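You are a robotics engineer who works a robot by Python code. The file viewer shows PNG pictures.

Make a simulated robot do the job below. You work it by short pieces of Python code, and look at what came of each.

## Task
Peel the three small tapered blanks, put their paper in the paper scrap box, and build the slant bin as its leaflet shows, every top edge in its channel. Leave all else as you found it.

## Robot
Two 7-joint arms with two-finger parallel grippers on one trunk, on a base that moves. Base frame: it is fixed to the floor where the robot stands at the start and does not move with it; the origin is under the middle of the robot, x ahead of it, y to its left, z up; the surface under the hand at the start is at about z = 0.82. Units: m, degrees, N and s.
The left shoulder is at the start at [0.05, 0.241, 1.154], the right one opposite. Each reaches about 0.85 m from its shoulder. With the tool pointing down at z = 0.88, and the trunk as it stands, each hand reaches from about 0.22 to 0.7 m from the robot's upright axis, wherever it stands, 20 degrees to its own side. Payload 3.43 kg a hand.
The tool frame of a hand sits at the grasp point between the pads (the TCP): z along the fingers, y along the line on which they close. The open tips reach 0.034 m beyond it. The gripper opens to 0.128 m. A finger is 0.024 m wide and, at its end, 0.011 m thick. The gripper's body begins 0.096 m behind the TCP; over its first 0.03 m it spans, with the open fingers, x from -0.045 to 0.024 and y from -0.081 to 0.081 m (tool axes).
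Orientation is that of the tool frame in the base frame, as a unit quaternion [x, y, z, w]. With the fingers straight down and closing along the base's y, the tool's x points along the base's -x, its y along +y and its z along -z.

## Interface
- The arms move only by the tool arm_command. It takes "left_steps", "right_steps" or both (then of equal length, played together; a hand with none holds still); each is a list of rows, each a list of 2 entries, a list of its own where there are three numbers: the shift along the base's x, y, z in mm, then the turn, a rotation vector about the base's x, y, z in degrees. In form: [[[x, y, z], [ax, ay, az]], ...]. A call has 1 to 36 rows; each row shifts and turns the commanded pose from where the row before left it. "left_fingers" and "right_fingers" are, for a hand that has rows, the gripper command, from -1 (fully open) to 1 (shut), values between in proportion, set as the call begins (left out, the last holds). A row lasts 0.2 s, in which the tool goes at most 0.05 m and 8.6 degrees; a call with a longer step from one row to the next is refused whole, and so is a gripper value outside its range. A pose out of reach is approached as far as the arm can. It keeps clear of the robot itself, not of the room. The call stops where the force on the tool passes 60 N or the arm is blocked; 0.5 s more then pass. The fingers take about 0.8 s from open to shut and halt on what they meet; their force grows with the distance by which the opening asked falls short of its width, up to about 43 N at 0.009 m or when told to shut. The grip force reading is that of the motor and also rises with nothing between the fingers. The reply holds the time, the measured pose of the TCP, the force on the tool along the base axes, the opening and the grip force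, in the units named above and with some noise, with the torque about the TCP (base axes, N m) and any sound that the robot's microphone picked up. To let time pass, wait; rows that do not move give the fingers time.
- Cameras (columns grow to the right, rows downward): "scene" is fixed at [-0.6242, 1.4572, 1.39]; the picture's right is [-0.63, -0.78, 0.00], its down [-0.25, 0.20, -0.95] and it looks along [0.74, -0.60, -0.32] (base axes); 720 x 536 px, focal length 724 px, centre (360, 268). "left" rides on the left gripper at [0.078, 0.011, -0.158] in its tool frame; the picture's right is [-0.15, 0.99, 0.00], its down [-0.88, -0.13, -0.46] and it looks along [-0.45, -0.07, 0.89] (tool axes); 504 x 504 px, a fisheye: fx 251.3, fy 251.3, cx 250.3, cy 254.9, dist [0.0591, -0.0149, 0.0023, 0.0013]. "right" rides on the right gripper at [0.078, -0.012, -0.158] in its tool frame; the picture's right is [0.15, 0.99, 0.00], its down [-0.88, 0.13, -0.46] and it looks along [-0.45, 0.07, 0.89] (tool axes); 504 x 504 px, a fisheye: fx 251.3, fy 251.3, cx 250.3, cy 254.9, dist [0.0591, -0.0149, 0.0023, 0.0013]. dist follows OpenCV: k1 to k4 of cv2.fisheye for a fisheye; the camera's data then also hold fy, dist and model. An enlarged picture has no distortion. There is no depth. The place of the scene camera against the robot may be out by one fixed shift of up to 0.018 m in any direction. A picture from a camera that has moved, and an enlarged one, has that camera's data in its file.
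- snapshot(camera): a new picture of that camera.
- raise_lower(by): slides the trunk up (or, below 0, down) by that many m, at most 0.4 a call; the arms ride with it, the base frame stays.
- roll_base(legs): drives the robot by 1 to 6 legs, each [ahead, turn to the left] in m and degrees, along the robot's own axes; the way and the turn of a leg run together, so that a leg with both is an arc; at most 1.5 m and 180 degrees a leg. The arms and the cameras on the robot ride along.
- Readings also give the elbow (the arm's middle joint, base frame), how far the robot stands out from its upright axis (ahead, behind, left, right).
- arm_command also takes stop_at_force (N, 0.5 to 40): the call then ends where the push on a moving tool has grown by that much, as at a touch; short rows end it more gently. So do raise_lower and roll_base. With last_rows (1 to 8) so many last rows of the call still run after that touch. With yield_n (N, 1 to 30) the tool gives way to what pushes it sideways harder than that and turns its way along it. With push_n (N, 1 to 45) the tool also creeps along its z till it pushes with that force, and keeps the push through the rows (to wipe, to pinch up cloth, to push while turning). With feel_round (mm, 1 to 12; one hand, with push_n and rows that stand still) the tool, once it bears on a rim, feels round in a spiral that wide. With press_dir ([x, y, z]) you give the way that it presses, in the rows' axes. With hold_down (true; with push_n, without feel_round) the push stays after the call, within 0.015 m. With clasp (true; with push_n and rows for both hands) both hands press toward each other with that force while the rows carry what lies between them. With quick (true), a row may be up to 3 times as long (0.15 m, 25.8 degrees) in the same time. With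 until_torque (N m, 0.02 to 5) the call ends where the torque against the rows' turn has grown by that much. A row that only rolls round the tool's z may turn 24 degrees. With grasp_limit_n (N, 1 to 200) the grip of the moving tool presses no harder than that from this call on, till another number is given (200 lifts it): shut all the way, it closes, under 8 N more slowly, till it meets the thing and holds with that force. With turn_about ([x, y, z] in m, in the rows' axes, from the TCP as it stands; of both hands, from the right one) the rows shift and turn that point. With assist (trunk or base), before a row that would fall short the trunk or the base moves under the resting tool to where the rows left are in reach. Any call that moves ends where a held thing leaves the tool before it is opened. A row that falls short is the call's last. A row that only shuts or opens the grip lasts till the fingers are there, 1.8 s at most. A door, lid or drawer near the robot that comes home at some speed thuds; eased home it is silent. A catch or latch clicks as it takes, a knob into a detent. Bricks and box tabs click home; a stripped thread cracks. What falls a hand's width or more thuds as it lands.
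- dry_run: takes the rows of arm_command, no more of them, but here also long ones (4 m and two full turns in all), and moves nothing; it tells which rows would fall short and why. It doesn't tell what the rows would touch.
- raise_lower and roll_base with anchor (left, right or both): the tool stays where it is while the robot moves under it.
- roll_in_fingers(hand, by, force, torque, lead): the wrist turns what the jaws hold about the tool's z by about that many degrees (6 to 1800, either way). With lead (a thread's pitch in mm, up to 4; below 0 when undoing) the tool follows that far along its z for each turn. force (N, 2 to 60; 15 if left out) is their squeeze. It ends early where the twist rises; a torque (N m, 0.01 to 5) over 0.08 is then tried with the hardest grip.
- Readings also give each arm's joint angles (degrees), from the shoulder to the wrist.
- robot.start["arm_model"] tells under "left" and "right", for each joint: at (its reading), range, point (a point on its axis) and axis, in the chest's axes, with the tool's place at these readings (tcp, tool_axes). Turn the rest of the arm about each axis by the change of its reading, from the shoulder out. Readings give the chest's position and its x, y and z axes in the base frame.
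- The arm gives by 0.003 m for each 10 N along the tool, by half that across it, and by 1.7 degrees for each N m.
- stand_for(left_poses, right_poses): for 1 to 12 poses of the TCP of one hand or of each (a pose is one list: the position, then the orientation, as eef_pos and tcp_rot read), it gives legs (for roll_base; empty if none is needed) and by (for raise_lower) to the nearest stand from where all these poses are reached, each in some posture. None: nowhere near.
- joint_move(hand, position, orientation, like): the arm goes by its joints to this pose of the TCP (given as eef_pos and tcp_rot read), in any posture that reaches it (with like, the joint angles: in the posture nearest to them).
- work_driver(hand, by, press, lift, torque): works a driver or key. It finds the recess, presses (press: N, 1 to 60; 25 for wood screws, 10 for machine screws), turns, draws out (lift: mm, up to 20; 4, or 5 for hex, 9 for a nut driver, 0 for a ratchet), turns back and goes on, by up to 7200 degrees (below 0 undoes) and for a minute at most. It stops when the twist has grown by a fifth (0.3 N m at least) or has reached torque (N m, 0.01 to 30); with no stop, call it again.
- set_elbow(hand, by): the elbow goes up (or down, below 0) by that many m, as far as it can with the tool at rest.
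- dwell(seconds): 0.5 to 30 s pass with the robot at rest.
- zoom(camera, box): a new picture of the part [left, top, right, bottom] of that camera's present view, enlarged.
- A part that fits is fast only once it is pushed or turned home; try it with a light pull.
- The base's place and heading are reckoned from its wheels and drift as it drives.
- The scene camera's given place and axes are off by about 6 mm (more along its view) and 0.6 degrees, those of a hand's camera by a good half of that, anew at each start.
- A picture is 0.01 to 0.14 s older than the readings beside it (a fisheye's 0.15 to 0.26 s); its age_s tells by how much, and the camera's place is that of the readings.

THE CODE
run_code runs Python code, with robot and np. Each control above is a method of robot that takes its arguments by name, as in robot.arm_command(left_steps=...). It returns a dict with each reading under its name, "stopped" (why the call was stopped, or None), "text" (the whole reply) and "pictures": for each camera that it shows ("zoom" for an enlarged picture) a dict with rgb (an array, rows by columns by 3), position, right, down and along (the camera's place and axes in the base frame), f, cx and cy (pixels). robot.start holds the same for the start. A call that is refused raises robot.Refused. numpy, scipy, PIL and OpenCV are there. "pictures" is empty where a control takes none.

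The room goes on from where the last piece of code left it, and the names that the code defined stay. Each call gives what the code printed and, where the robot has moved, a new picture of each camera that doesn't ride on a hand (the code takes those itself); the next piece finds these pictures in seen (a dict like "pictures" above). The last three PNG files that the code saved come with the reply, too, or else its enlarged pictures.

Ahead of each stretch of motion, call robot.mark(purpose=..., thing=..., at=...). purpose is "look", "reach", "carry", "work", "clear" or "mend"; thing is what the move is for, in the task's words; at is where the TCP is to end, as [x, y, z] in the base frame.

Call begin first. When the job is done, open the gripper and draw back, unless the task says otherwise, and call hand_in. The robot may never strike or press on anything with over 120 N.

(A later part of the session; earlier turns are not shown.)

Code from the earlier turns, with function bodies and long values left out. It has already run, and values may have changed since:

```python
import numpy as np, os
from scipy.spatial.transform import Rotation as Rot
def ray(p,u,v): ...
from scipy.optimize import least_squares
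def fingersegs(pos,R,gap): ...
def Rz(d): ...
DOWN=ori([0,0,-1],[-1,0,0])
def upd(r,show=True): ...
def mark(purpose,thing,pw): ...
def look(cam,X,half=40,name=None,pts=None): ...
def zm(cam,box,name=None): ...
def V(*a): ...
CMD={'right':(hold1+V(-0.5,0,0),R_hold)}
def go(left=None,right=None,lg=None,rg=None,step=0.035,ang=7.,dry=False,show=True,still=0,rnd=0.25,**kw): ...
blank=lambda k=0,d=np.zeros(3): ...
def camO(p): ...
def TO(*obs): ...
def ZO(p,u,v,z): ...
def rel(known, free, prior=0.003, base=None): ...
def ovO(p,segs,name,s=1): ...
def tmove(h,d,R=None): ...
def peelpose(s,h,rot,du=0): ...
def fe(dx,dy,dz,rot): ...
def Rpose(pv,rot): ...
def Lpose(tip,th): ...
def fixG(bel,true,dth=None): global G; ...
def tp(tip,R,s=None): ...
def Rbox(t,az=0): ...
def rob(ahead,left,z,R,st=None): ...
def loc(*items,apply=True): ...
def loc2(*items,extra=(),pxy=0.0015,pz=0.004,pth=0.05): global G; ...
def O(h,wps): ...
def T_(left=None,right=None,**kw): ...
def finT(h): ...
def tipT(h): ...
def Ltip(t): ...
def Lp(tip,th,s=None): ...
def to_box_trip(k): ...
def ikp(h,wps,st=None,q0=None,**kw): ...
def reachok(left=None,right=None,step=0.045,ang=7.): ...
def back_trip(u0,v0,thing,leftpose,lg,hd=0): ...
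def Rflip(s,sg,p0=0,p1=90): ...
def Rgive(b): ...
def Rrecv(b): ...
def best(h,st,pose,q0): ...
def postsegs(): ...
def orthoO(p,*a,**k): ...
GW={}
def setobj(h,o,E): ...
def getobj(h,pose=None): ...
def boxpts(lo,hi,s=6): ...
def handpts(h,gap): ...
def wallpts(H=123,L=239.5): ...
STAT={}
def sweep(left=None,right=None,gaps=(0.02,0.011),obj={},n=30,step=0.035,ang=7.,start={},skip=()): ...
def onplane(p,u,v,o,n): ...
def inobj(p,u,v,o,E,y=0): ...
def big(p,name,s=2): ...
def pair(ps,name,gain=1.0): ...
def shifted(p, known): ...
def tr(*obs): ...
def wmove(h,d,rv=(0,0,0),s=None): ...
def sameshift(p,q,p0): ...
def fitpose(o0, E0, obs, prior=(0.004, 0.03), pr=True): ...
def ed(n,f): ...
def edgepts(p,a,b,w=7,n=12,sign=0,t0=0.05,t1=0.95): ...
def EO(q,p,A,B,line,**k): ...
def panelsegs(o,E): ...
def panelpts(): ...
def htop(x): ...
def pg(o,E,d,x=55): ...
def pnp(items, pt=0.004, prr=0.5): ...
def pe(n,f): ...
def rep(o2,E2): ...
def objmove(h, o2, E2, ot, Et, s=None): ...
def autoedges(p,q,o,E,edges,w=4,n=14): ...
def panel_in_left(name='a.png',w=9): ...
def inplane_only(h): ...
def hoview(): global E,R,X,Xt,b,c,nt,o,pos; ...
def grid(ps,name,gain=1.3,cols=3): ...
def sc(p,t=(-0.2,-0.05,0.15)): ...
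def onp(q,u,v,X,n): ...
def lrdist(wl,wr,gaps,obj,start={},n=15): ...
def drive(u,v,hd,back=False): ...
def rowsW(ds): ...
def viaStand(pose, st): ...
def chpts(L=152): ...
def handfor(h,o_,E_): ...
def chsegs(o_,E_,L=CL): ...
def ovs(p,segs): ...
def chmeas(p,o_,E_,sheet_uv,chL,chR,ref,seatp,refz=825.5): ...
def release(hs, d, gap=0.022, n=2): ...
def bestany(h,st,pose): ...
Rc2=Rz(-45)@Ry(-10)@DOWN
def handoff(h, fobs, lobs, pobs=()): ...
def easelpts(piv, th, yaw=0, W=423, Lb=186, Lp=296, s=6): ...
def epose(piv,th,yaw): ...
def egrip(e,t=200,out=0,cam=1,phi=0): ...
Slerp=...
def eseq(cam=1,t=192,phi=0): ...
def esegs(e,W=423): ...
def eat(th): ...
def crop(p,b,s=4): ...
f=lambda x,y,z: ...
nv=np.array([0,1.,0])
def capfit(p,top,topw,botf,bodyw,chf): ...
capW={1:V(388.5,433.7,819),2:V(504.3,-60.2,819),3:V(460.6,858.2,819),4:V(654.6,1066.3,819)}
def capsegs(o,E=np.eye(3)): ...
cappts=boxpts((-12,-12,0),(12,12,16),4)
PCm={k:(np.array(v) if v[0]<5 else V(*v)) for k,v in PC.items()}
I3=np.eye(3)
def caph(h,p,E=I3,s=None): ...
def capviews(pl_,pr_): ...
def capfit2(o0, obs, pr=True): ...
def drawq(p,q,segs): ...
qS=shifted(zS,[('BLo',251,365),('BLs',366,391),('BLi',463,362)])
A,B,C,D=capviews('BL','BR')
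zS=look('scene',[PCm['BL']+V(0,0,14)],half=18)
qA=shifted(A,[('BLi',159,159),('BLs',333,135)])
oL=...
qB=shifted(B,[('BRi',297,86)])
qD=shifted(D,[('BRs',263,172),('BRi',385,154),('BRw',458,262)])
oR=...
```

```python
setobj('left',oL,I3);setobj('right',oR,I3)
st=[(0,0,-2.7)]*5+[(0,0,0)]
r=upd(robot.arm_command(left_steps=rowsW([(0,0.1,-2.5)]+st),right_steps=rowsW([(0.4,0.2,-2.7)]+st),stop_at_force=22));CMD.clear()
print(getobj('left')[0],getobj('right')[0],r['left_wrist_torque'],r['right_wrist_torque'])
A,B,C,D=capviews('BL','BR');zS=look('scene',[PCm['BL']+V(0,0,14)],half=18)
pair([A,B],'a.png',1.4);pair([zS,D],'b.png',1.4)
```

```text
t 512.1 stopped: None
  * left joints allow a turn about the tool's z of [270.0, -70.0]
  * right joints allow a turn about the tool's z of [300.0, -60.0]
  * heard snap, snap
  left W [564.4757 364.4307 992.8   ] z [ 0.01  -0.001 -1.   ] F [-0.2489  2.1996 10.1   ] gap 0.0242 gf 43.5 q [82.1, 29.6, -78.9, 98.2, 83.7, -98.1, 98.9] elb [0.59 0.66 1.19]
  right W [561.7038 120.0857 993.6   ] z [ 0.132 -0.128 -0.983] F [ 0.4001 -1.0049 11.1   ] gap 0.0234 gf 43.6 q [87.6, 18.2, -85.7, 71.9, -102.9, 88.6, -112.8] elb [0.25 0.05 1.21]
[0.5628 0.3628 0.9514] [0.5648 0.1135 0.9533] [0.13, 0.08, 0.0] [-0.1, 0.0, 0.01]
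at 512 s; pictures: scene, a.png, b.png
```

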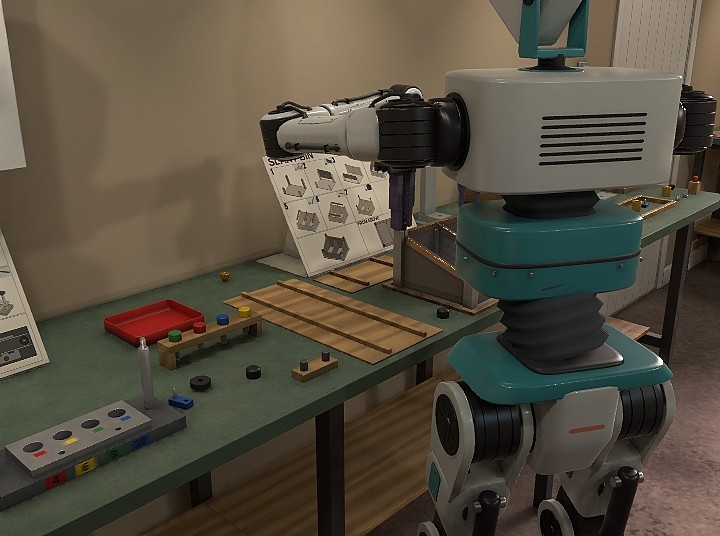

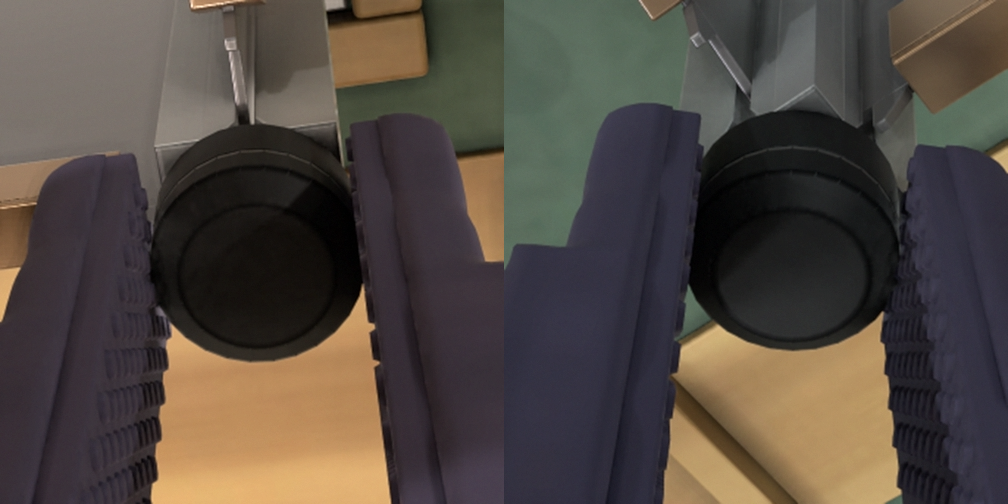

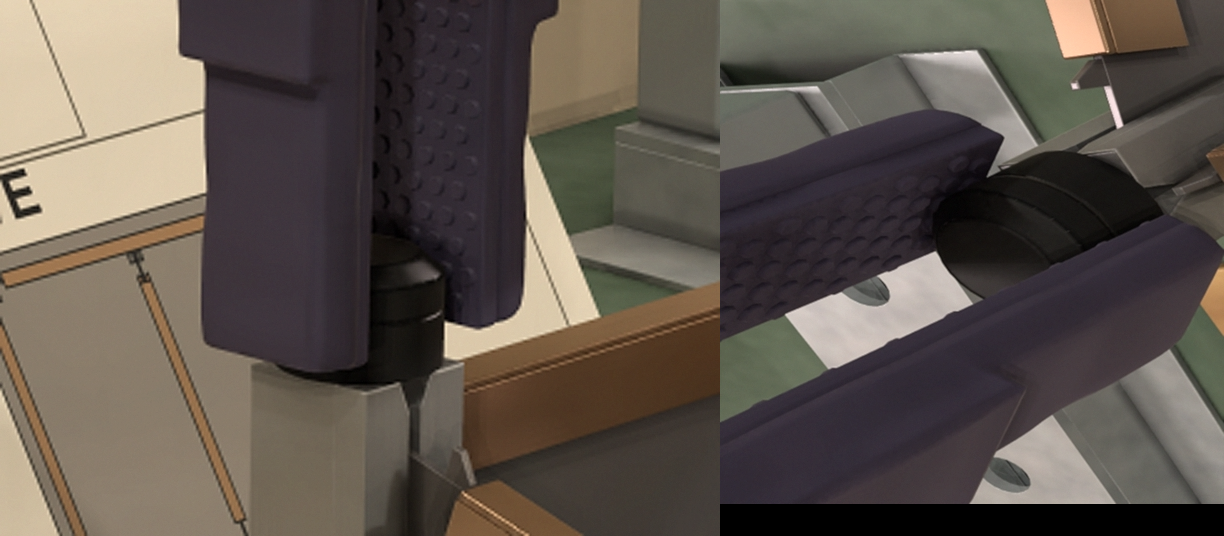

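```python
STAT['capBL']=boxpts((551,350,952),(576,375,969));STAT['capBR']=boxpts((551,100,952),(576,125,969))
STAT['frame']=boxpts((345,85,819),(592,392,830),8)
pl0,Rl0=finT('left');pr0,Rr0=finT('right')
hl=tp(capW[3]*1000+np.array([0,0,38]),DOWN,0.02);hr=tp(capW[1]*1000+np.array([0,1,38]),DOWN,0.02)
sl=Slerp([0,1],Rot.from_matrix([Rc2,DOWN]))
wl=[(pl0+V(0,0,45),DOWN),(V(530,560,1020),DOWN),(hl[0]+V(5,-25,55),DOWN),hl]
wr=[(pr0-Rc2[:,2]*0.045,Rc2),(V(470,220,1030),sl(0.5).as_matrix()),(hr[0]+V(0,-8,85),DOWN),hr]
sweep(left=wl,right=wr,gaps=(0.04,0.04),n=100,start={'left':(pl0+V(0,0,3),DOWN),'right':(pr0+V(0,0,3),Rc2)})
reachok(left=O('left',wl),right=O('right',wr));ql=ikp('left',wl);qr=ikp('right',wr)
```

```text
{('left', 'BL'): (7, 0), ('left', 'back'): (15, 0), ('left', 'pL'): (22, 0), ('left', 'chL'): (28, 0), ('left', 'chB'): (15, 0), ('left', 'capBL'): (6, 0), ('right', 'BR'): (2, 0), ('right', 'back'): (14, 0), ('right', 'pR'): (16, 0), ('right', 'chR'): (18, 0), ('right', 'chB'): (12, 0), ('right', 'capBR'): (2, 0), ('left', 'right'): (69, 4), ('right', 'pM'): (64, 27), ('right', 'chM'): (64, 27), ('right', 'pL'): (29, 99), ('right', 'chL'): (26, 99), ('right', 'FL'): (19, 97), ('right', 'front'): (37, 99), ('right', 'chF'): (49, 99), ('left', 'twopin'): (33, 99), ('right', 'frame'): (29, 99), ('right', 'table'): (38, 99), ('left', 'table'): (38, 99), ('right', 'rackB'): (44, 99)}
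left hand would fall short: row 9, 10, 11, 12 (row 9: joint 4 at its end (1 is at the shoulder); short by 0.02 m and 0.0 degrees; another posture of the arm reaches the last pose; with assist the robot looks for a place from which the rows are in reach)
left [ 91.  29. -82.  97.  92. -98.  99.] err 0.000 elbow [0.59 0.66 1.23] wrist [0.56 0.36 1.27]
left [ 86.  68. -78. 133.  95. -97.  96.] err 0.000 elbow [0.54 0.86 1.22] wrist [0.53 0.56 1.26]
left [ 72. 136. -93. 142.  86. -70.  37.] err 0.037 elbow [0.23 0.99 1.29] wrist [0.47 0.83 1.18]
left [  68.  133. -105.  136.   77.  -57.   36.] err 0.000 elbow [0.25 0.99 1.29] wrist [0.46 0.86 1.13]
right [  91.   19.  -84.   74. -100.   93. -112.] err 0.000 elbow [0.25 0.05 1.23] wrist [0.53 0.15 1.27]
right [  91.   23.  -84.  100.  -93.   95. -113.] err 0.000 elbow [0.23 0.03 1.23] wrist [0.45 0.23 1.27]
right [  84.   -1.  -88.  109.  -95.   94. -101.] err 0.000 elbow [0.31 0.14 1.19] wrist [0.39 0.43 1.21]
right [  76.   -2.  -97.  105. -105.   88. -103.] err 0.000 elbow [0.3  0.15 1.14] wrist [0.39 0.43 1.13]
at 512 s; pictures: scene
```

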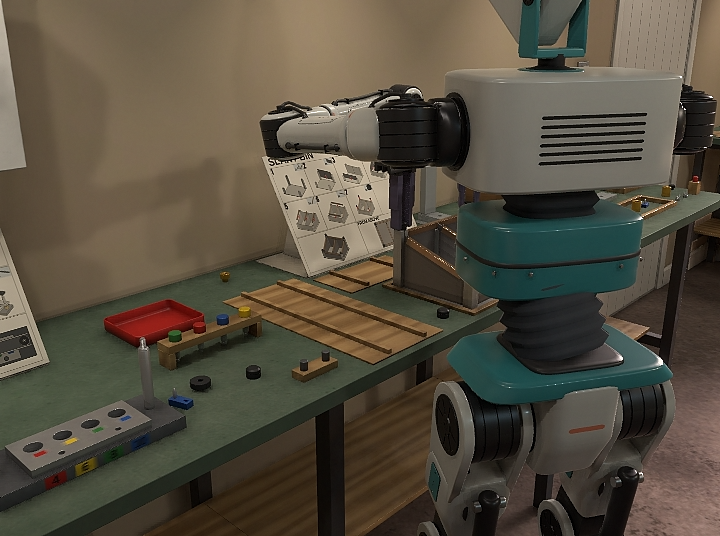

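```python
wl=[(pl0+V(0,0,45),DOWN),(V(555,580,1015),DOWN),(V(535,790,965),DOWN),(hl[0]+V(12,0,35),DOWN),hl]
sweep(left=wl,right=wr,gaps=(0.04,0.04),n=100,start={'left':(pl0+V(0,0,3),DOWN),'right':(pr0+V(0,0,3),Rc2)})
reachok(left=O('left',wl),right=O('right',wr));ql=ikp('left',wl)
```

```text
{('left', 'BL'): (7, 0), ('left', 'back'): (15, 0), ('left', 'pL'): (22, 0), ('left', 'chL'): (28, 0), ('left', 'chB'): (15, 0), ('left', 'capBL'): (6, 0), ('right', 'BR'): (2, 0), ('right', 'back'): (14, 0), ('right', 'pR'): (16, 0), ('right', 'chR'): (18, 0), ('right', 'chB'): (12, 0), ('right', 'capBR'): (2, 0), ('left', 'right'): (69, 3), ('right', 'pM'): (64, 27), ('right', 'chM'): (64, 27), ('right', 'pL'): (29, 99), ('right', 'chL'): (26, 99), ('right', 'FL'): (19, 97), ('right', 'front'): (37, 99), ('right', 'chF'): (49, 99), ('left', 'pins'): (65, 75), ('right', 'frame'): (29, 99), ('left', 'twopin'): (33, 99), ('right', 'table'): (38, 99), ('left', 'table'): (38, 99), ('right', 'rackB'): (44, 99)}
every row is in reach
left [ 91.  29. -82.  97.  92. -98.  99.] err 0.000 elbow [0.59 0.66 1.23] wrist [0.56 0.36 1.27]
left [ 85.  72. -78. 130.  93. -97.  89.] err 0.000 elbow [0.53 0.88 1.22] wrist [0.55 0.58 1.25]
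left [ 76. 118. -85. 134.  89. -80.  48.] err 0.000 elbow [0.32 0.99 1.26] wrist [0.54 0.79 1.2 ]
left [ 69. 136. -97. 137.  84. -64.  33.] err 0.000 elbow [0.23 0.99 1.29] wrist [0.47 0.86 1.16]
left [  68.  133. -105.  136.   77.  -57.   36.] err 0.000 elbow [0.25 0.99 1.29] wrist [0.46 0.86 1.13]
at 512 s; pictures: scene
```

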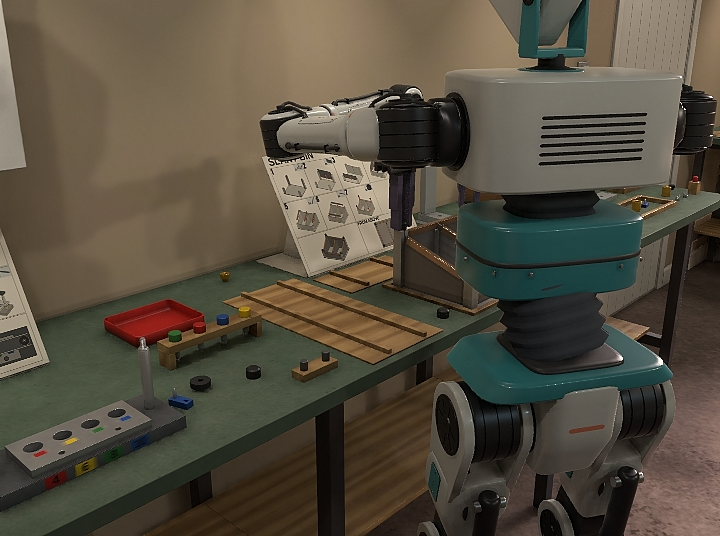

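```python
mark('clear','back caps',pl0+V(0,0,45))
release(['left','right'],(0,0,4.5),gap=0.04,n=2);CMD.clear()
mark('reach','caps for the two front posts',capW[3]+V(0,0,38))
T_(left=wl,right=wr,still=2)
zl=look('left',[capW[3]+V(0,0,12)],half=35);zr=look('right',[capW[1]+V(0,0,12)],half=35)
pair([ovs(zl,capsegs(capW[3])[2:]),ovs(zr,capsegs(capW[1])[2:])],'a.png',1.6)
zT=zm('scene',[385,200,485,330]);ovO(zT,fingersegs(*finT('right'),0.04),'b.png',1)
```

```text
t 517.8 stopped: None
  * left_mean force [-0.11, 0.13, -0.31]
  * right_mean force [0.18, 0.1, -0.09]
  * left joints allow a turn about the tool's z of [210.0, -140.0]
  * right joints allow a turn about the tool's z of [280.0, -70.0]
  left W [458.6078 862.3439 890.6   ] z [-0.002 -0.002 -1.   ] F [ 0.0296 -0.8241  0.7   ] gap 0.0396 gf 0.1 q [73.3, 136.1, -105.6, 136.6, 78.2, -62.8, 33.1] elb [0.23 0.99 1.27]
  right W [389.4664 438.1575 891.3   ] z [-0.002 -0.002 -1.   ] F [0.2164 0.0563 0.1   ] gap 0.0397 gf 0.0 q [77.8, -2.8, -96.5, 105.1, -103.1, 87.7, -102.3] elb [0.31 0.15 1.14]
   left fin [458.7 858.7 890. ] err [-1.7 -2.1 -0.4] [-0.12  0.28  0.14]
   right fin [389.7 437.6 890. ] err [ 1.4  2.6 -0.4] [-0.04  0.16 -0.26]
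at 518 s; pictures: scene, a.png, b.png
```

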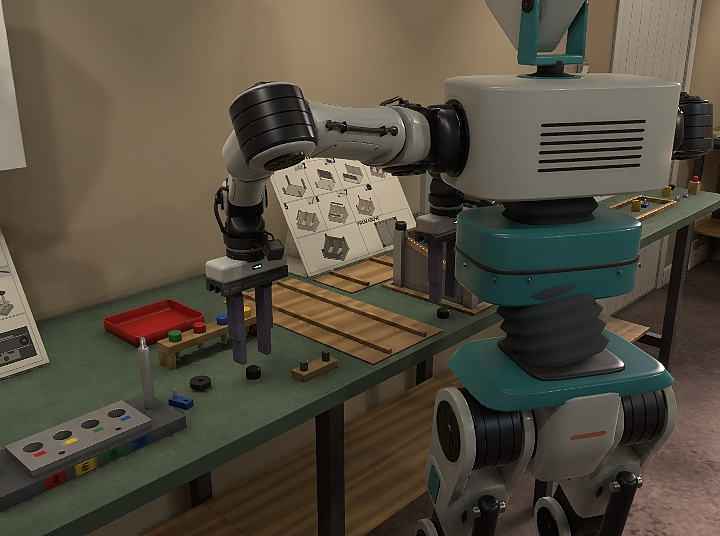

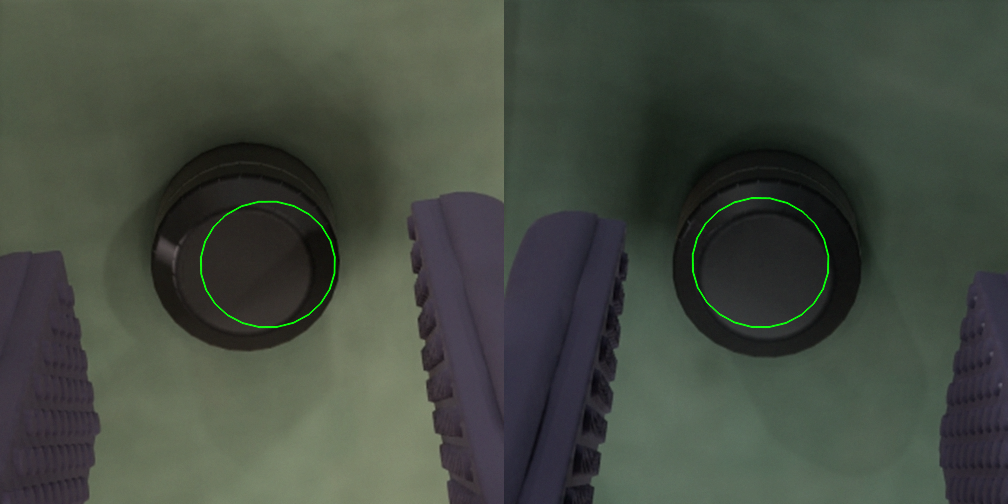

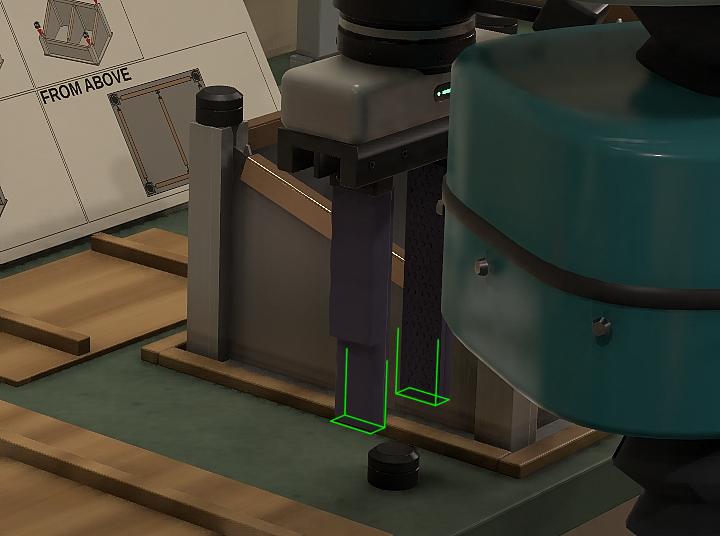

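```python
cl=ZO(zl,244,271,0.8353);cr=ZO(zr,765-504,275,0.8353);print(cl,cr)
print('w',np.linalg.norm(ZO(zl,151,263,0.8327)-ZO(zl,340,263,0.8327)),np.linalg.norm(ZO(zr,672-504,267,0.8327)-ZO(zr,861-504,267,0.8327)))
assert np.linalg.norm(cl[:2]-capW[3][:2]*1000)<5 and np.linalg.norm(cr[:2]-capW[1][:2]*1000)<5
CMD.clear()
T_(left=[tp((cl[0],cl[1],824),DOWN,0.02)],right=[tp((cr[0],cr[1],824),DOWN,0.02)],still=1)
r=upd(robot.arm_command(left_steps=[[[0,0,0],[0,0,0]]],right_steps=[[[0,0,0],[0,0,0]]],left_fingers=1.,right_fingers=1.))
zl=look('left',[capW[3]+V(0,0,12)],half=35);zr=look('right',[capW[1]+V(0,0,12)],half=35)
pair([zl,zr],'a.png',1.8)
za=look('scene',[capW[3]+V(0,0,12)],half=18);zb=look('scene',[capW[1]+V(0,0,12)],half=18);pair([za,zb],'b.png',1.5)
```

```text
[461.0108 855.0599 835.3   ] [389.9969 434.5489 835.3   ]
w 24.977942161468565 24.688146238712996
t 518.8 stopped: None
  * left joints allow a turn about the tool's z of [220.0, -140.0]
  * right joints allow a turn about the tool's z of [290.0, -70.0]
  left W [464.2904 860.2183 858.    ] z [ 0.002  0.004 -1.   ] F [-0.1541  0.2372  0.8   ] gap 0.0396 gf 0.0 q [74.8, 131.8, -112.9, 134.0, 71.9, -58.6, 36.3] elb [0.25 0.99 1.26]
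  right W [389.1254 434.1408 859.2   ] z [ 0.     0.002 -1.   ] F [-0.2016 -0.4684  0.1   ] gap 0.0397 gf 0.1 q [75.1, -2.0, -100.2, 103.8, -106.9, 84.3, -103.6] elb [0.3  0.14 1.13]
   left fin [462.7 859.2 857.5] err [1.8 1.6 0.1] [ 0.36 -0.06 -0.27]
   right fin [387.4 432.8 855.8] err [-2.4 -2.1 -1.7] [0.24 0.01 0.13]
t 519.5 stopped: None
  * left_mean force [-0.18, -0.16, 0.03]
  * right_mean force [0.09, 0.17, 0.05]
  * left joints allow a turn about the tool's z of [220.0, -140.0]
  * right joints allow a turn about the tool's z of [290.0, -70.0]
  left W [464.2904 860.2183 858.    ] z [ 0.002  0.004 -1.   ] F [ 0.0771 -0.1186  0.    ] gap 0.0234 gf 43.2 q [74.8, 131.8, -112.9, 134.0, 71.9, -58.5, 36.3] elb [0.25 0.99 1.26]
  right W [389.1254 434.1408 859.2   ] z [ 0.     0.002 -1.   ] F [-0.3409 -0.6433 -0.1   ] gap 0.0237 gf 43.1 q [75.1, -2.0, -100.2, 103.8, -106.9, 84.3, -103.5] elb [0.3  0.14 1.13]
at 520 s; pictures: scene, a.png, b.png
```

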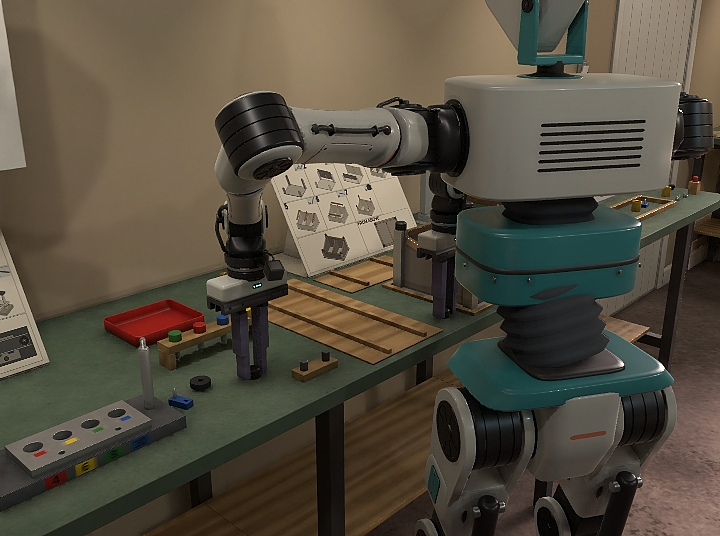

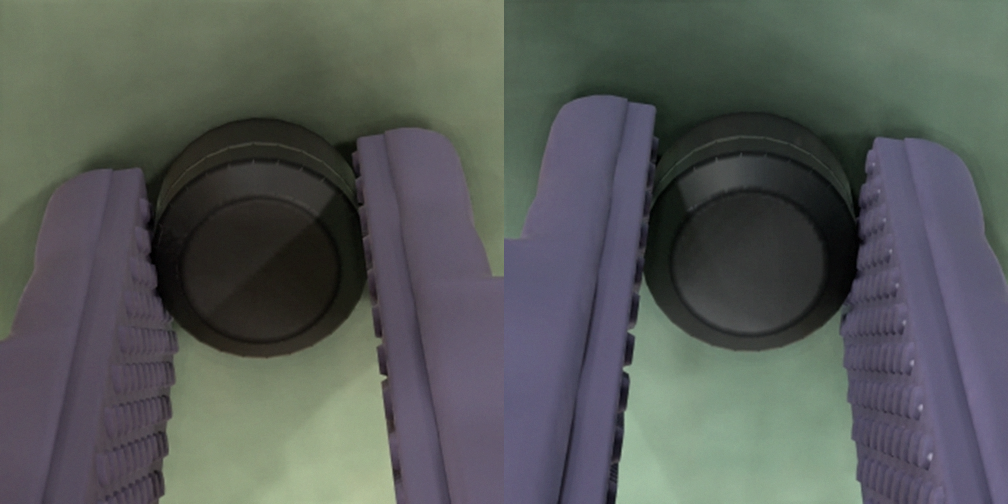

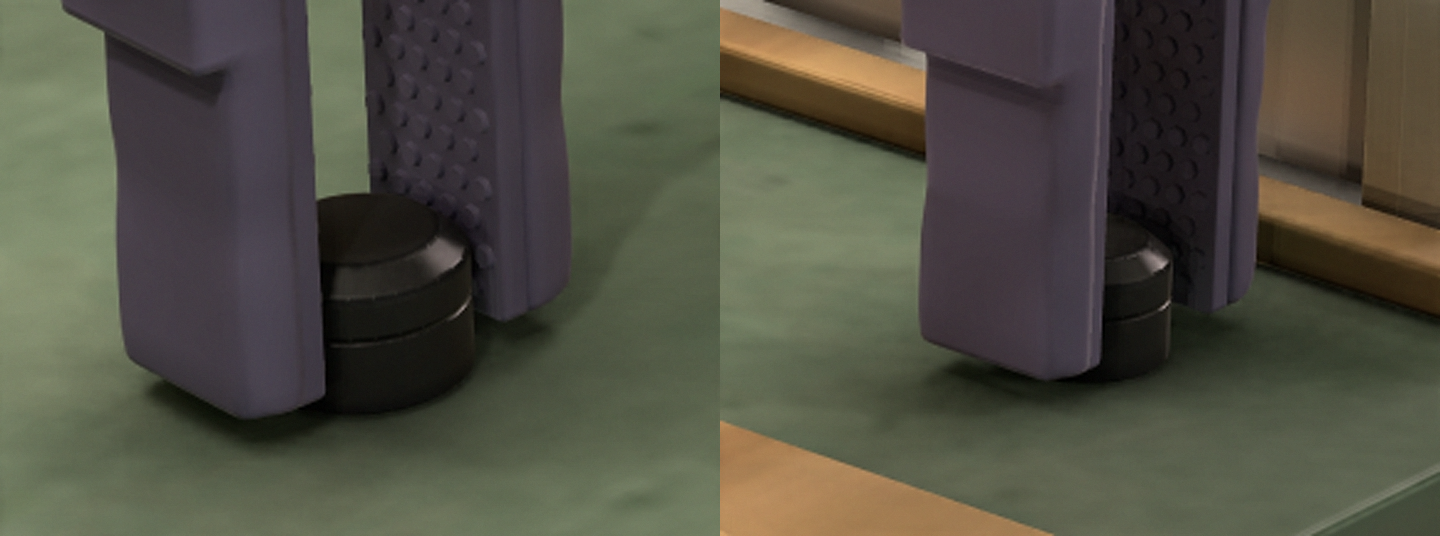

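```python
cl=ZO(zl,262,268,0.8353);cr=ZO(zr,750-504,263,0.8353);print(cl,cr)
setobj('left',V(cl[0],cl[1],819),I3);setobj('right',V(cr[0],cr[1],819),I3);print(GW['left'][0],GW['right'][0])
wl=[caph('left',V(466,856,875)),caph('left',V(530,780,925)),caph('left',V(520,600,940)),caph('left',PCm['FL']+V(8,35,50)),caph('left',PCm['FL']+V(0,0,17),s=0.02)]
wr=[caph('right',V(389,436,890)),caph('right',V(382,400,940)),caph('right',PCm['FR']+V(2,30,48)),caph('right',PCm['FR']+V(0,0,17),s=0.02)]
sweep(left=wl,right=wr,gaps=(0.024,0.024),obj={'left':cappts,'right':cappts},n=100)
reachok(left=O('left',wl),right=O('right',wr));_=ikp('left',wl);_=ikp('right',wr)
```

```text
[461.0065 857.0827 835.3   ] [388.1973 432.8009 835.3   ]
[0.0019 0.0002 0.0391] [-0.0006  0.0001  0.0373]
{('left', 'twopin'): (33, 0), ('left', 'table'): (5, 0), ('left_obj', 'twopin'): (43, 0), ('left_obj', 'table'): (0, 0), ('right', 'FL'): (25, 0), ('right', 'front'): (30, 99), ('right', 'pL'): (35, 0), ('right', 'chL'): (31, 0), ('right', 'chF'): (29, 99), ('right', 'rackB'): (36, 0), ('right', 'frame'): (18, 0), ('right', 'table'): (3, 0), ('right_obj', 'FL'): (34, 25), ('right_obj', 'front'): (26, 99), ('right_obj', 'pL'): (44, 31), ('right_obj', 'chL'): (42, 25), ('right_obj', 'rackB'): (47, 1), ('right_obj', 'frame'): (29, 0), ('right_obj', 'table'): (0, 0), ('right_obj', 'chF'): (26, 99), ('left', 'pins'): (66, 23), ('left_obj', 'pins'): (63, 24), ('right', 'chM'): (50, 57), ('right', 'pM'): (50, 58), ('right_obj', 'chM'): (47, 59), ('right_obj', 'pM'): (46, 60), ('right', 'FR'): (13, 99), ('right_obj', 'FR'): (10, 99), ('right', 'chR'): (24, 99), ('right', 'pR'): (26, 99), ('right_obj', 'pR'): (20, 99), ('right_obj', 'chR'): (20, 99), ('left', 'chL'): (25, 99), ('left', 'FL'): (14, 99), ('left', 'pL'):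 (26, 99), ('left_obj', 'FL'): (10, 99), ('left_obj', 'chL'): (20, 99), ('left_obj', 'pL'): (20, 99), ('left', 'front'): (31, 99), ('left_obj', 'front'): (26, 99), ('left', 'chF'): (30, 99), ('left_obj', 'chF'): (26, 99), ('left_obj', 'frame'): (79, 99)}
every row is in reach
left [ 64. 136. -96. 138.  84. -60.  34.] err 0.000 elbow [0.24 0.98 1.3 ] wrist [0.47 0.85 1.15]
left [ 66. 118. -76. 136.  92. -77.  50.] err 0.000 elbow [0.33 0.99 1.27] wrist [0.53 0.78 1.2 ]
left [ 69.  76. -66. 138.  89. -96.  92.] err 0.000 elbow [0.51 0.9  1.19] wrist [0.52 0.6  1.22]
left [ 83.  21. -83. 127.  88. -98. 136.] err 0.000 elbow [0.58 0.62 1.18] wrist [0.38 0.4  1.22]
left [ 78.  15. -85. 120.  81. -97. 134.] err 0.000 elbow [0.57 0.59 1.15] wrist [0.37 0.36 1.18]
right [  81.   -2.  -92.  108.  -99.   91. -101.] err 0.000 elbow [0.31 0.14 1.16] wrist [0.39 0.43 1.16]
right [  86.    4.  -87.  113.  -92.   94. -103.] err 0.000 elbow [0.3  0.11 1.19] wrist [0.38 0.4  1.21]
right [  85.   46.  -84.  114.  -92.   93. -143.] err 0.000 elbow [ 0.12 -0.02  1.2 ] wrist [0.37 0.14 1.21]
right [  83.   49.  -87.  111.  -95.   90. -149.] err 0.000 elbow [ 0.11 -0.03  1.19] wrist [0.37 0.11 1.18]
at 520 s; pictures: scene
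```

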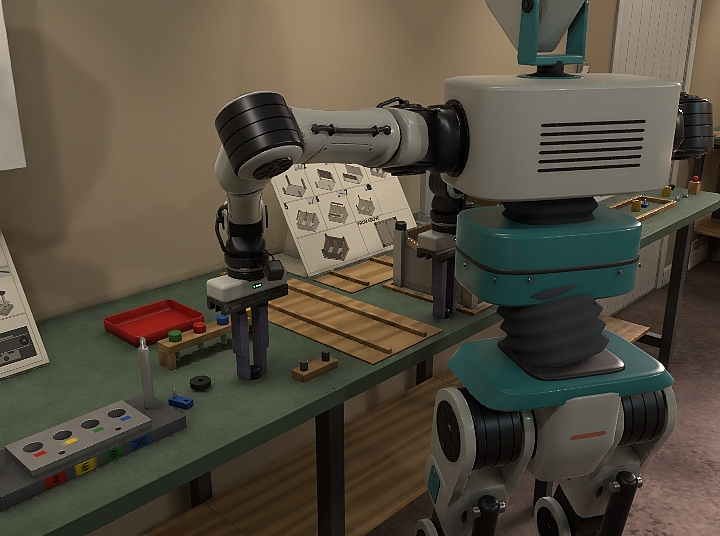

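```python
mark('carry','caps to the two front posts',wl[-1][0])
T_(left=wl,right=wr,still=2)
A,B,C,D=capviews('FL','FR')
pair([A,B],'a.png',1.4);pair([C,D],'b.png',1.4)
print(getobj('left')[0],getobj('right')[0])
```

```text
t 524.2 stopped: None
  * left_mean force [0.38, -0.3, 0.3]
  * right_mean force [0.01, -0.09, 0.22]
  * left joints allow a turn about the tool's z of [300.0, -40.0]
  * right joints allow a turn about the tool's z of [320.0, -20.0]
  left W [376.9068 366.9129 949.8   ] z [ 0.002  0.004 -1.   ] F [-0.0978  0.0208 -0.3   ] gap 0.0234 gf 43.0 q [79.7, 16.6, -87.1, 120.6, 81.5, -95.3, 134.4] elb [0.57 0.59 1.16]
  right W [371.6919 111.5347 948.2   ] z [ 0.005  0.006 -1.   ] F [-0.1808 -0.3705  0.2   ] gap 0.0237 gf 43.5 q [81.3, 48.8, -85.1, 110.8, -95.8, 90.2, -149.9] elb [ 0.1  -0.02  1.19]
   left fin [378.  365.6 947.7] err [ 3.   0.9 -0.1] [-0.1  -0.1  -0.02]
   right fin [370.1 111.2 945.9] err [-2.4 -1.4 -0.3] [ 0.05 -0.15  0.13]
[0.3763 0.3634 0.9093] [0.371  0.1112 0.9091]
at 524 s; pictures: scene, a.png, b.png
```

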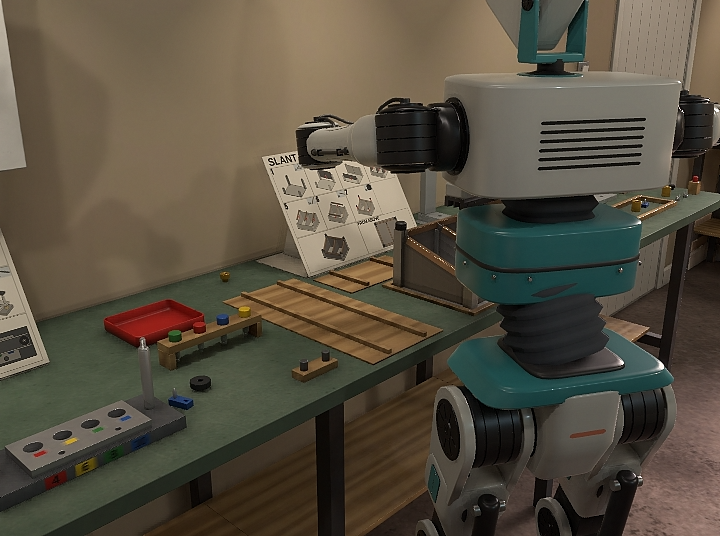

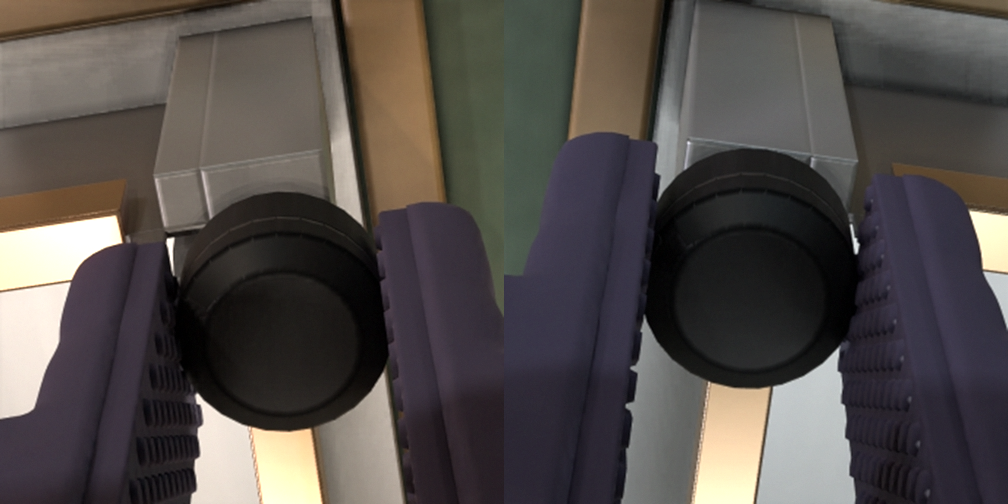

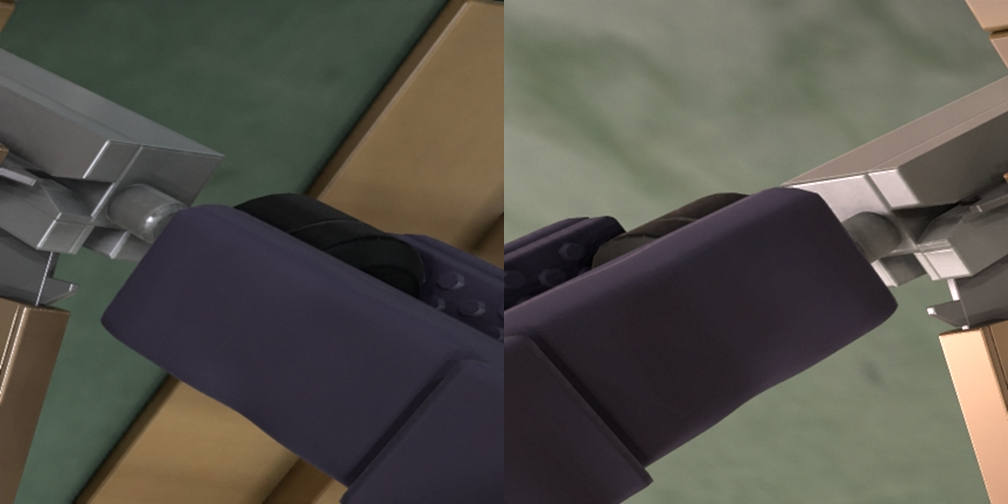

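```python
qA=shifted(A,[('FLw',155,177),('FLo',323,151),('FLw0',179,39),('FLo0',312,17)])
qC=shifted(C,[('FLw',109,140),('FLo',224,154),('FLi',38,248)])
oL=capfit2(getobj('left')[0],[(qA,284,343,0,16.3),(qA,293,431,12.35,13.7),(qA,275,192,12.35,0),(qC,268,195,12.35,0),(qC,340,211,12.35,None),(qC,425,270,12.35,13.7)])
qB=shifted(B,[('FRo',183,139),('FRw',353,161),('FRw0',327,16)])
qD=shifted(D,[('FRw',393,168),('FRo',277,185),('FRi',467,274)])
oR=capfit2(getobj('right')[0],[(qB,245,300,0,16.3),(qB,238,388,12.35,13.7),(qB,257,148,12.35,0),(qD,166,213,12.35,None),(qD,92,258,12.35,13.7)])
pair([drawq(A,qA,capsegs(oL)+postsegs()),drawq(B,qB,capsegs(oR)+postsegs())],'a.png',1.4)
pair([drawq(C,qC,capsegs(oL)+postsegs()),drawq(D,qD,capsegs(oR)+postsegs())],'b.png',1.4)
```

```text
left shift [-3.41  3.66  0.05] res [0.38 0.17 0.34 0.32]
right shift [-1.11  0.62  2.33] res [0.3  0.43 0.34]
res [ 0.23  0.04  0.1  -0.1   0.2  -0.3  -0.31 -0.03] o [373.2 367.1 909.8]
right shift [-2.12 -0.51 -0.17] res [0.38 0.09 0.26]
left shift [-4.93  1.81 -1.68] res [0.24 0.33 0.41]
res [ 0.02 -0.01  0.01 -0.02  0.01 -0.07  0.03] o [369.6 110.7 907.5]
at 524 s; pictures: a.png, b.png
```

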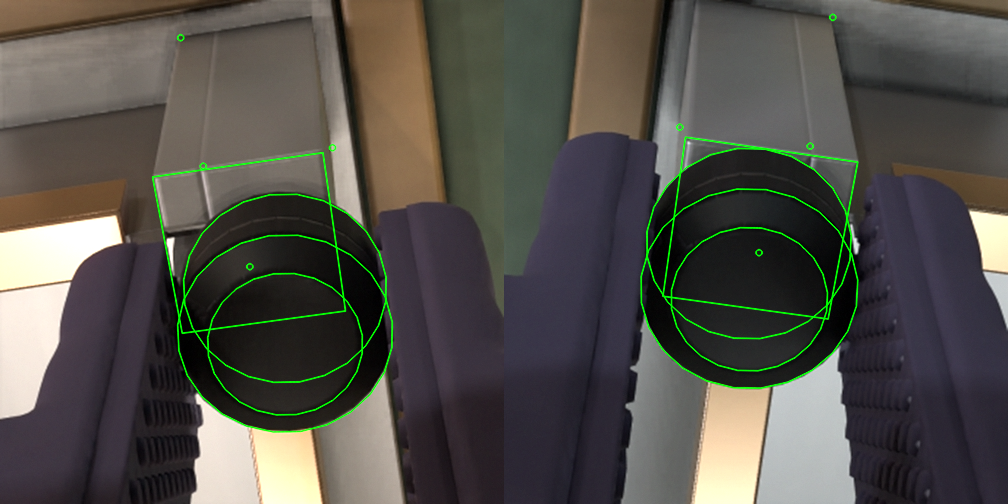

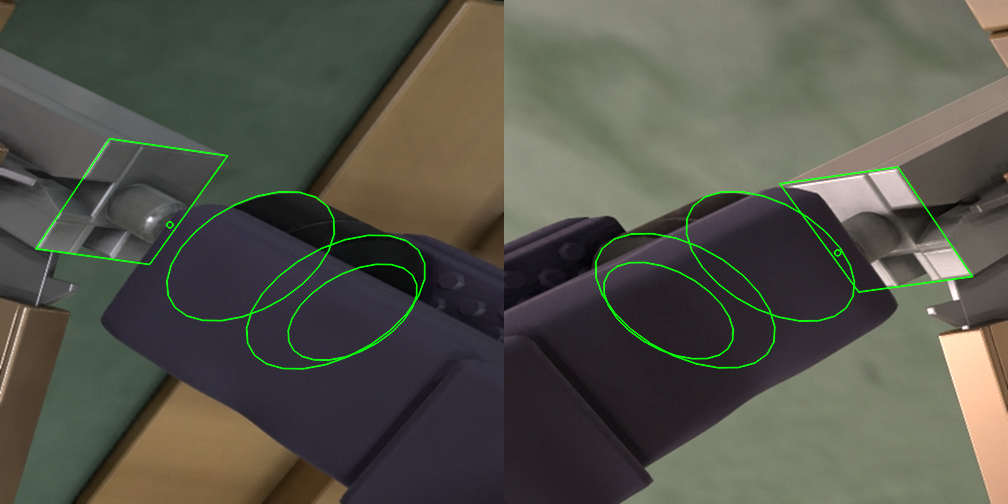

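```python
setobj('left',oL,I3);setobj('right',oR,I3)
mark('work','caps onto the front posts',handfor('left',PCm['FL'],I3)[0])
go(left=[wmove('left',(PCm['FL']+V(0,0,10.5)-oL)*1000)],right=[wmove('right',(PCm['FR']+V(0,0,10.5)-oR)*1000)],still=2)
A,B,C,D=capviews('FL','FR')
pair([A,B],'a.png',1.4);pair([C,D],'b.png',1.4)
print(getobj('left')[0],getobj('right')[0])
```

```text
t 524.9 stopped: None
  * left_mean force [0.34, -0.35, -0.9]
  * right_mean force [0.19, -0.18, -0.35]
  * left joints allow a turn about the tool's z of [300.0, -40.0]
  * right joints allow a turn about the tool's z of [320.0, -20.0]
  left W [377.5588 362.2766 941.8   ] z [ 0.002  0.004 -1.   ] F [-1.2094  0.5633  0.    ] gap 0.0234 gf 43.4 q [79.1, 15.9, -87.8, 119.4, 80.5, -94.7, 133.9] elb [0.57 0.59 1.16]
  right W [375.5279 114.1965 943.7   ] z [ 0.005  0.006 -1.   ] F [-0.9694 -0.7144  1.2   ] gap 0.0237 gf 43.1 q [80.9, 47.9, -85.3, 110.2, -96.3, 89.9, -149.6] elb [ 0.11 -0.02  1.18]
   left fin [377.1 362.  942.4] err [2.  1.7 1.4] [-0.04  0.01 -0.08]
   right fin [373.6 113.1 941.9] err [-2.6 -1.5  0.4] [ 0.02 -0.13 -0.02]
[0.3722 0.3635 0.9044] [0.3731 0.1126 0.9035]
at 525 s; pictures: scene, a.png, b.png
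```

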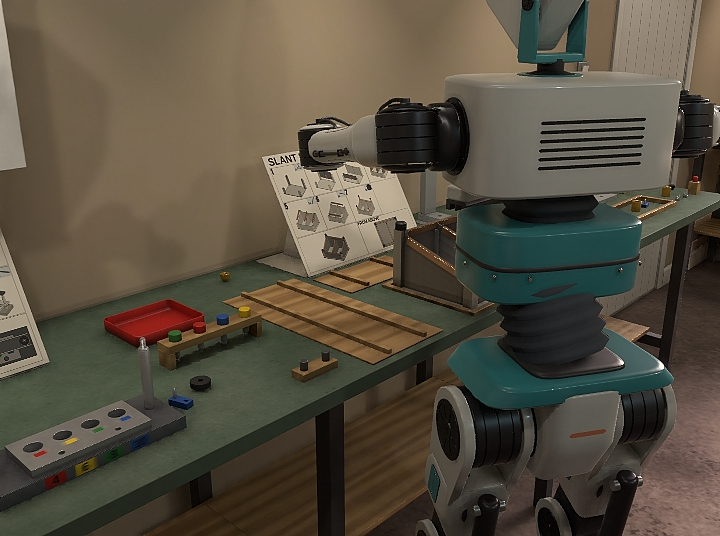

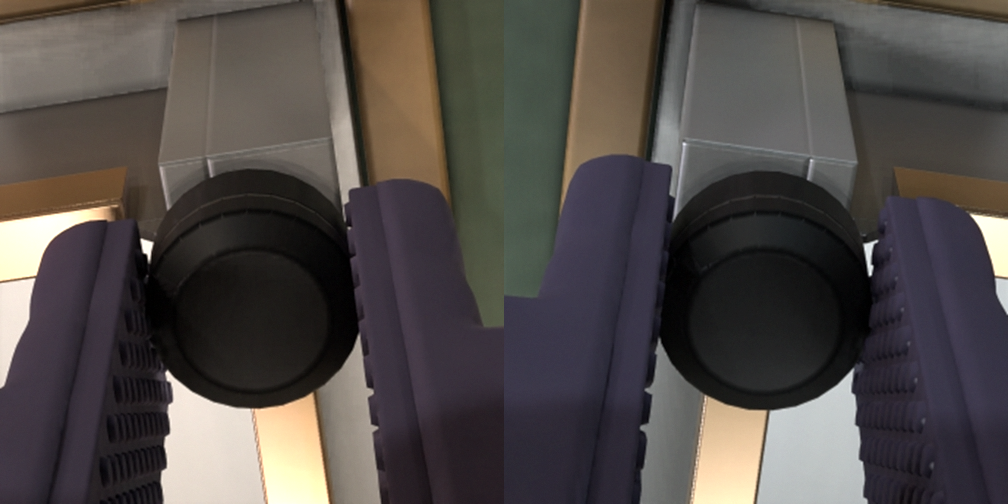

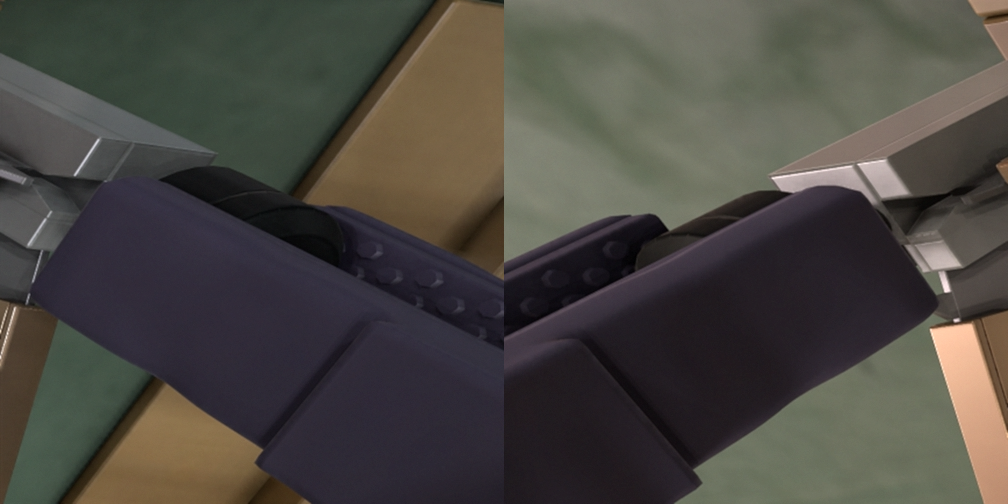

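```python
qA=shifted(A,[('FLw',158,163),('FLo',333,137),('FLw0',178,21),('FLo0',313,0)])
qC=shifted(C,[('FLw',100,138),('FLo',216,153),('FLi',28,247)])
oL=capfit2(getobj('left')[0],[(qA,252,320,0,16.3),(qA,261,408,12.35,13.7),(qA,243,169,12.35,0),(qC,188,168,12.35,0),(qC,260,184,12.35,None),(qC,346,243,12.35,13.7)])
qB=shifted(B,[('FRo',178,139),('FRw',354,162),('FRw0',329,21),('FRo0',194,3)])
qD=shifted(D,[('FRw',383,160),('FRo',267,177),('FRi',457,266)])
oR=capfit2(getobj('right')[0],[(qB,260,322,0,16.3),(qB,253,410,12.35,13.7),(qB,272,170,12.35,0),(qD,205,211,12.35,None),(qD,133,260,12.35,13.7)])
```

```text
left shift [-2.42  2.48  0.02] res [0.09 0.16 0.15 0.23]
right shift [-1.55  0.93  2.38] res [0.22 0.33 0.29]
res [ 0.03 -0.03  0.02  0.14  0.08  0.21 -0.23  0.17] o [373.4 361.9 903.2]
right shift [-2.17  0.32  0.58] res [0.14 0.25 0.31 0.28]
left shift [-4.1   2.75 -1.23] res [0.31 0.48 0.6 ]
res [-0.04 -0.02 -0.02  0.09  0.03  0.13 -0.06] o [373.1 113.5 903.9]
at 525 s; pictures: none, as the robot has not moved
```

```python
setobj('left',oL,I3);setobj('right',oR,I3)
st=[(0,0,-2.7)]*5+[(0,0,0)]
r=upd(robot.arm_command(left_steps=rowsW([(0,0.6,-2.5)]+st),right_steps=rowsW([(0.1,-0.7,-3)]+st),stop_at_force=22));CMD.clear()
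print(getobj('left')[0],getobj('right')[0],r['left_wrist_torque'],r['right_wrist_torque'])
A,B,C,D=capviews('FL','FR')
pair([A,B],'a.png',1.4);pair([C,D],'b.png',1.4)
```

```text
t 526.5 stopped: None
  * left joints allow a turn about the tool's z of [300.0, -40.0]
  * right joints allow a turn about the tool's z of [320.0, -20.0]
  * heard snap, snap
  left W [377.7782 364.2746 931.1   ] z [ 0.004  0.004 -1.   ] F [ 0.1512  1.1946 16.6   ] gap 0.0234 gf 42.8 q [77.9, 16.2, -89.0, 119.1, 78.7, -93.9, 133.5] elb [0.57 0.59 1.15]
  right W [375.605  114.0779 931.5   ] z [ 0.008  0.003 -1.   ] F [-1.0612 -0.1837 10.3   ] gap 0.0237 gf 42.6 q [79.6, 47.9, -86.0, 109.8, -97.8, 88.6, -149.8] elb [ 0.11 -0.02  1.18]
[0.3727 0.3623 0.8908] [0.3737 0.1132 0.8931] [0.09, 0.05, 0.0] [-0.01, 0.02, -0.06]
at 527 s; pictures: scene, a.png, b.png
```

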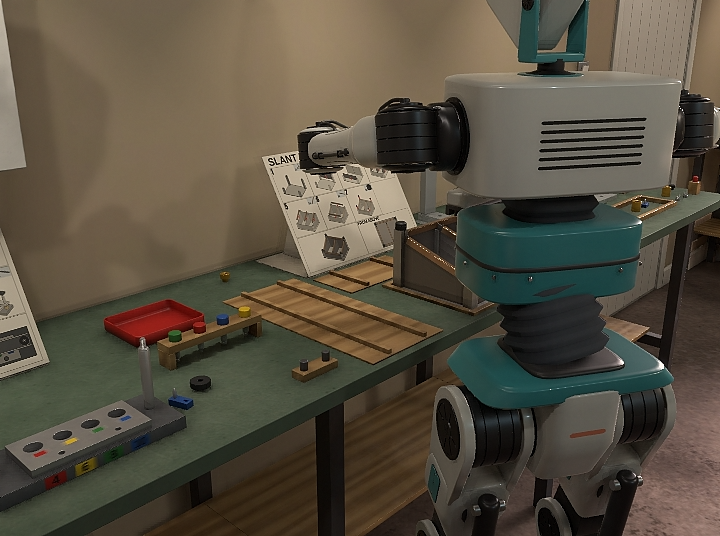

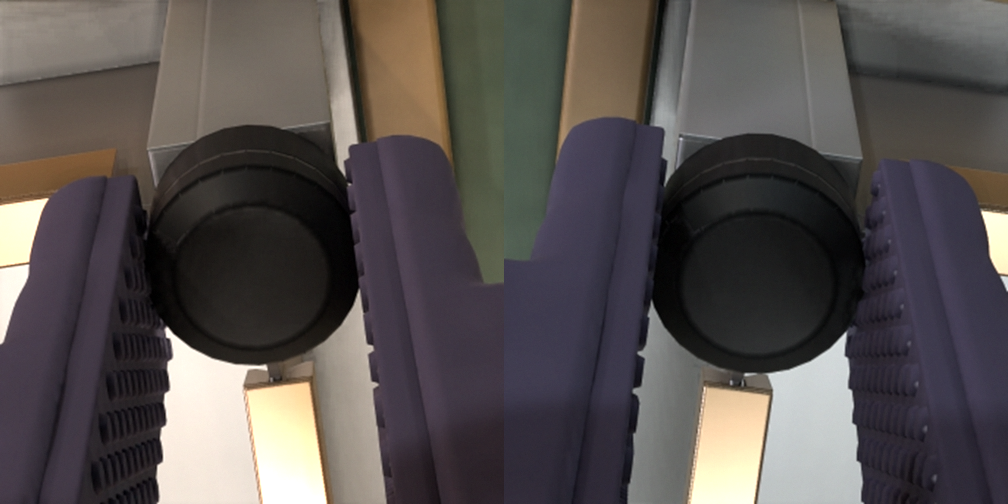

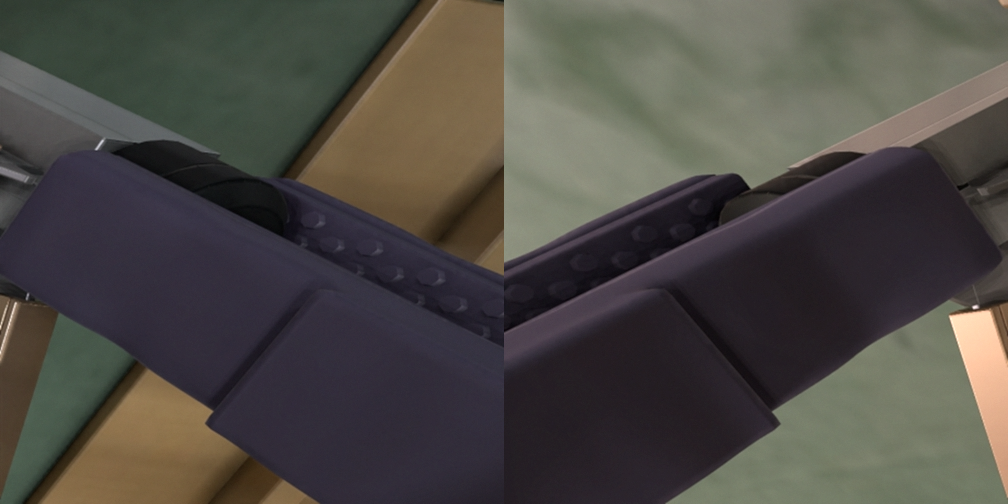

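```python
STAT['capFL']=boxpts((361,350,892),(386,375,909));STAT['capFR']=boxpts((361,100,892),(386,125,909))
pl0,_=finT('left');pr0,_=finT('right')
wl=[(pl0+V(0,0,50),DOWN),(V(400,420,1055),DOWN)]
wr=[(pr0+V(0,0,50),DOWN),(V(390,60,1055),Rz(-15)@DOWN)]
sweep(left=wl,right=wr,gaps=(0.05,0.05),n=50,start={'left':(pl0+V(0,0,3),DOWN),'right':(pr0+V(0,0,3),DOWN)})
reachok(left=O('left',wl),right=O('right',wr))
```

```text
{('left', 'FL'): (11, 0), ('left', 'front'): (17, 0), ('left', 'pL'): (24, 0), ('left', 'chL'): (20, 0), ('left', 'chF'): (16, 0), ('left', 'frame'): (70, 0), ('left', 'capFL'): (10, 0), ('right', 'FR'): (14, 0), ('right', 'front'): (18, 0), ('right', 'pR'): (27, 0), ('right', 'chR'): (24, 0), ('right', 'chF'): (17, 0), ('right', 'frame'): (71, 0), ('right', 'capFR'): (12, 1)}
every row is in reach
at 527 s; pictures: scene
```

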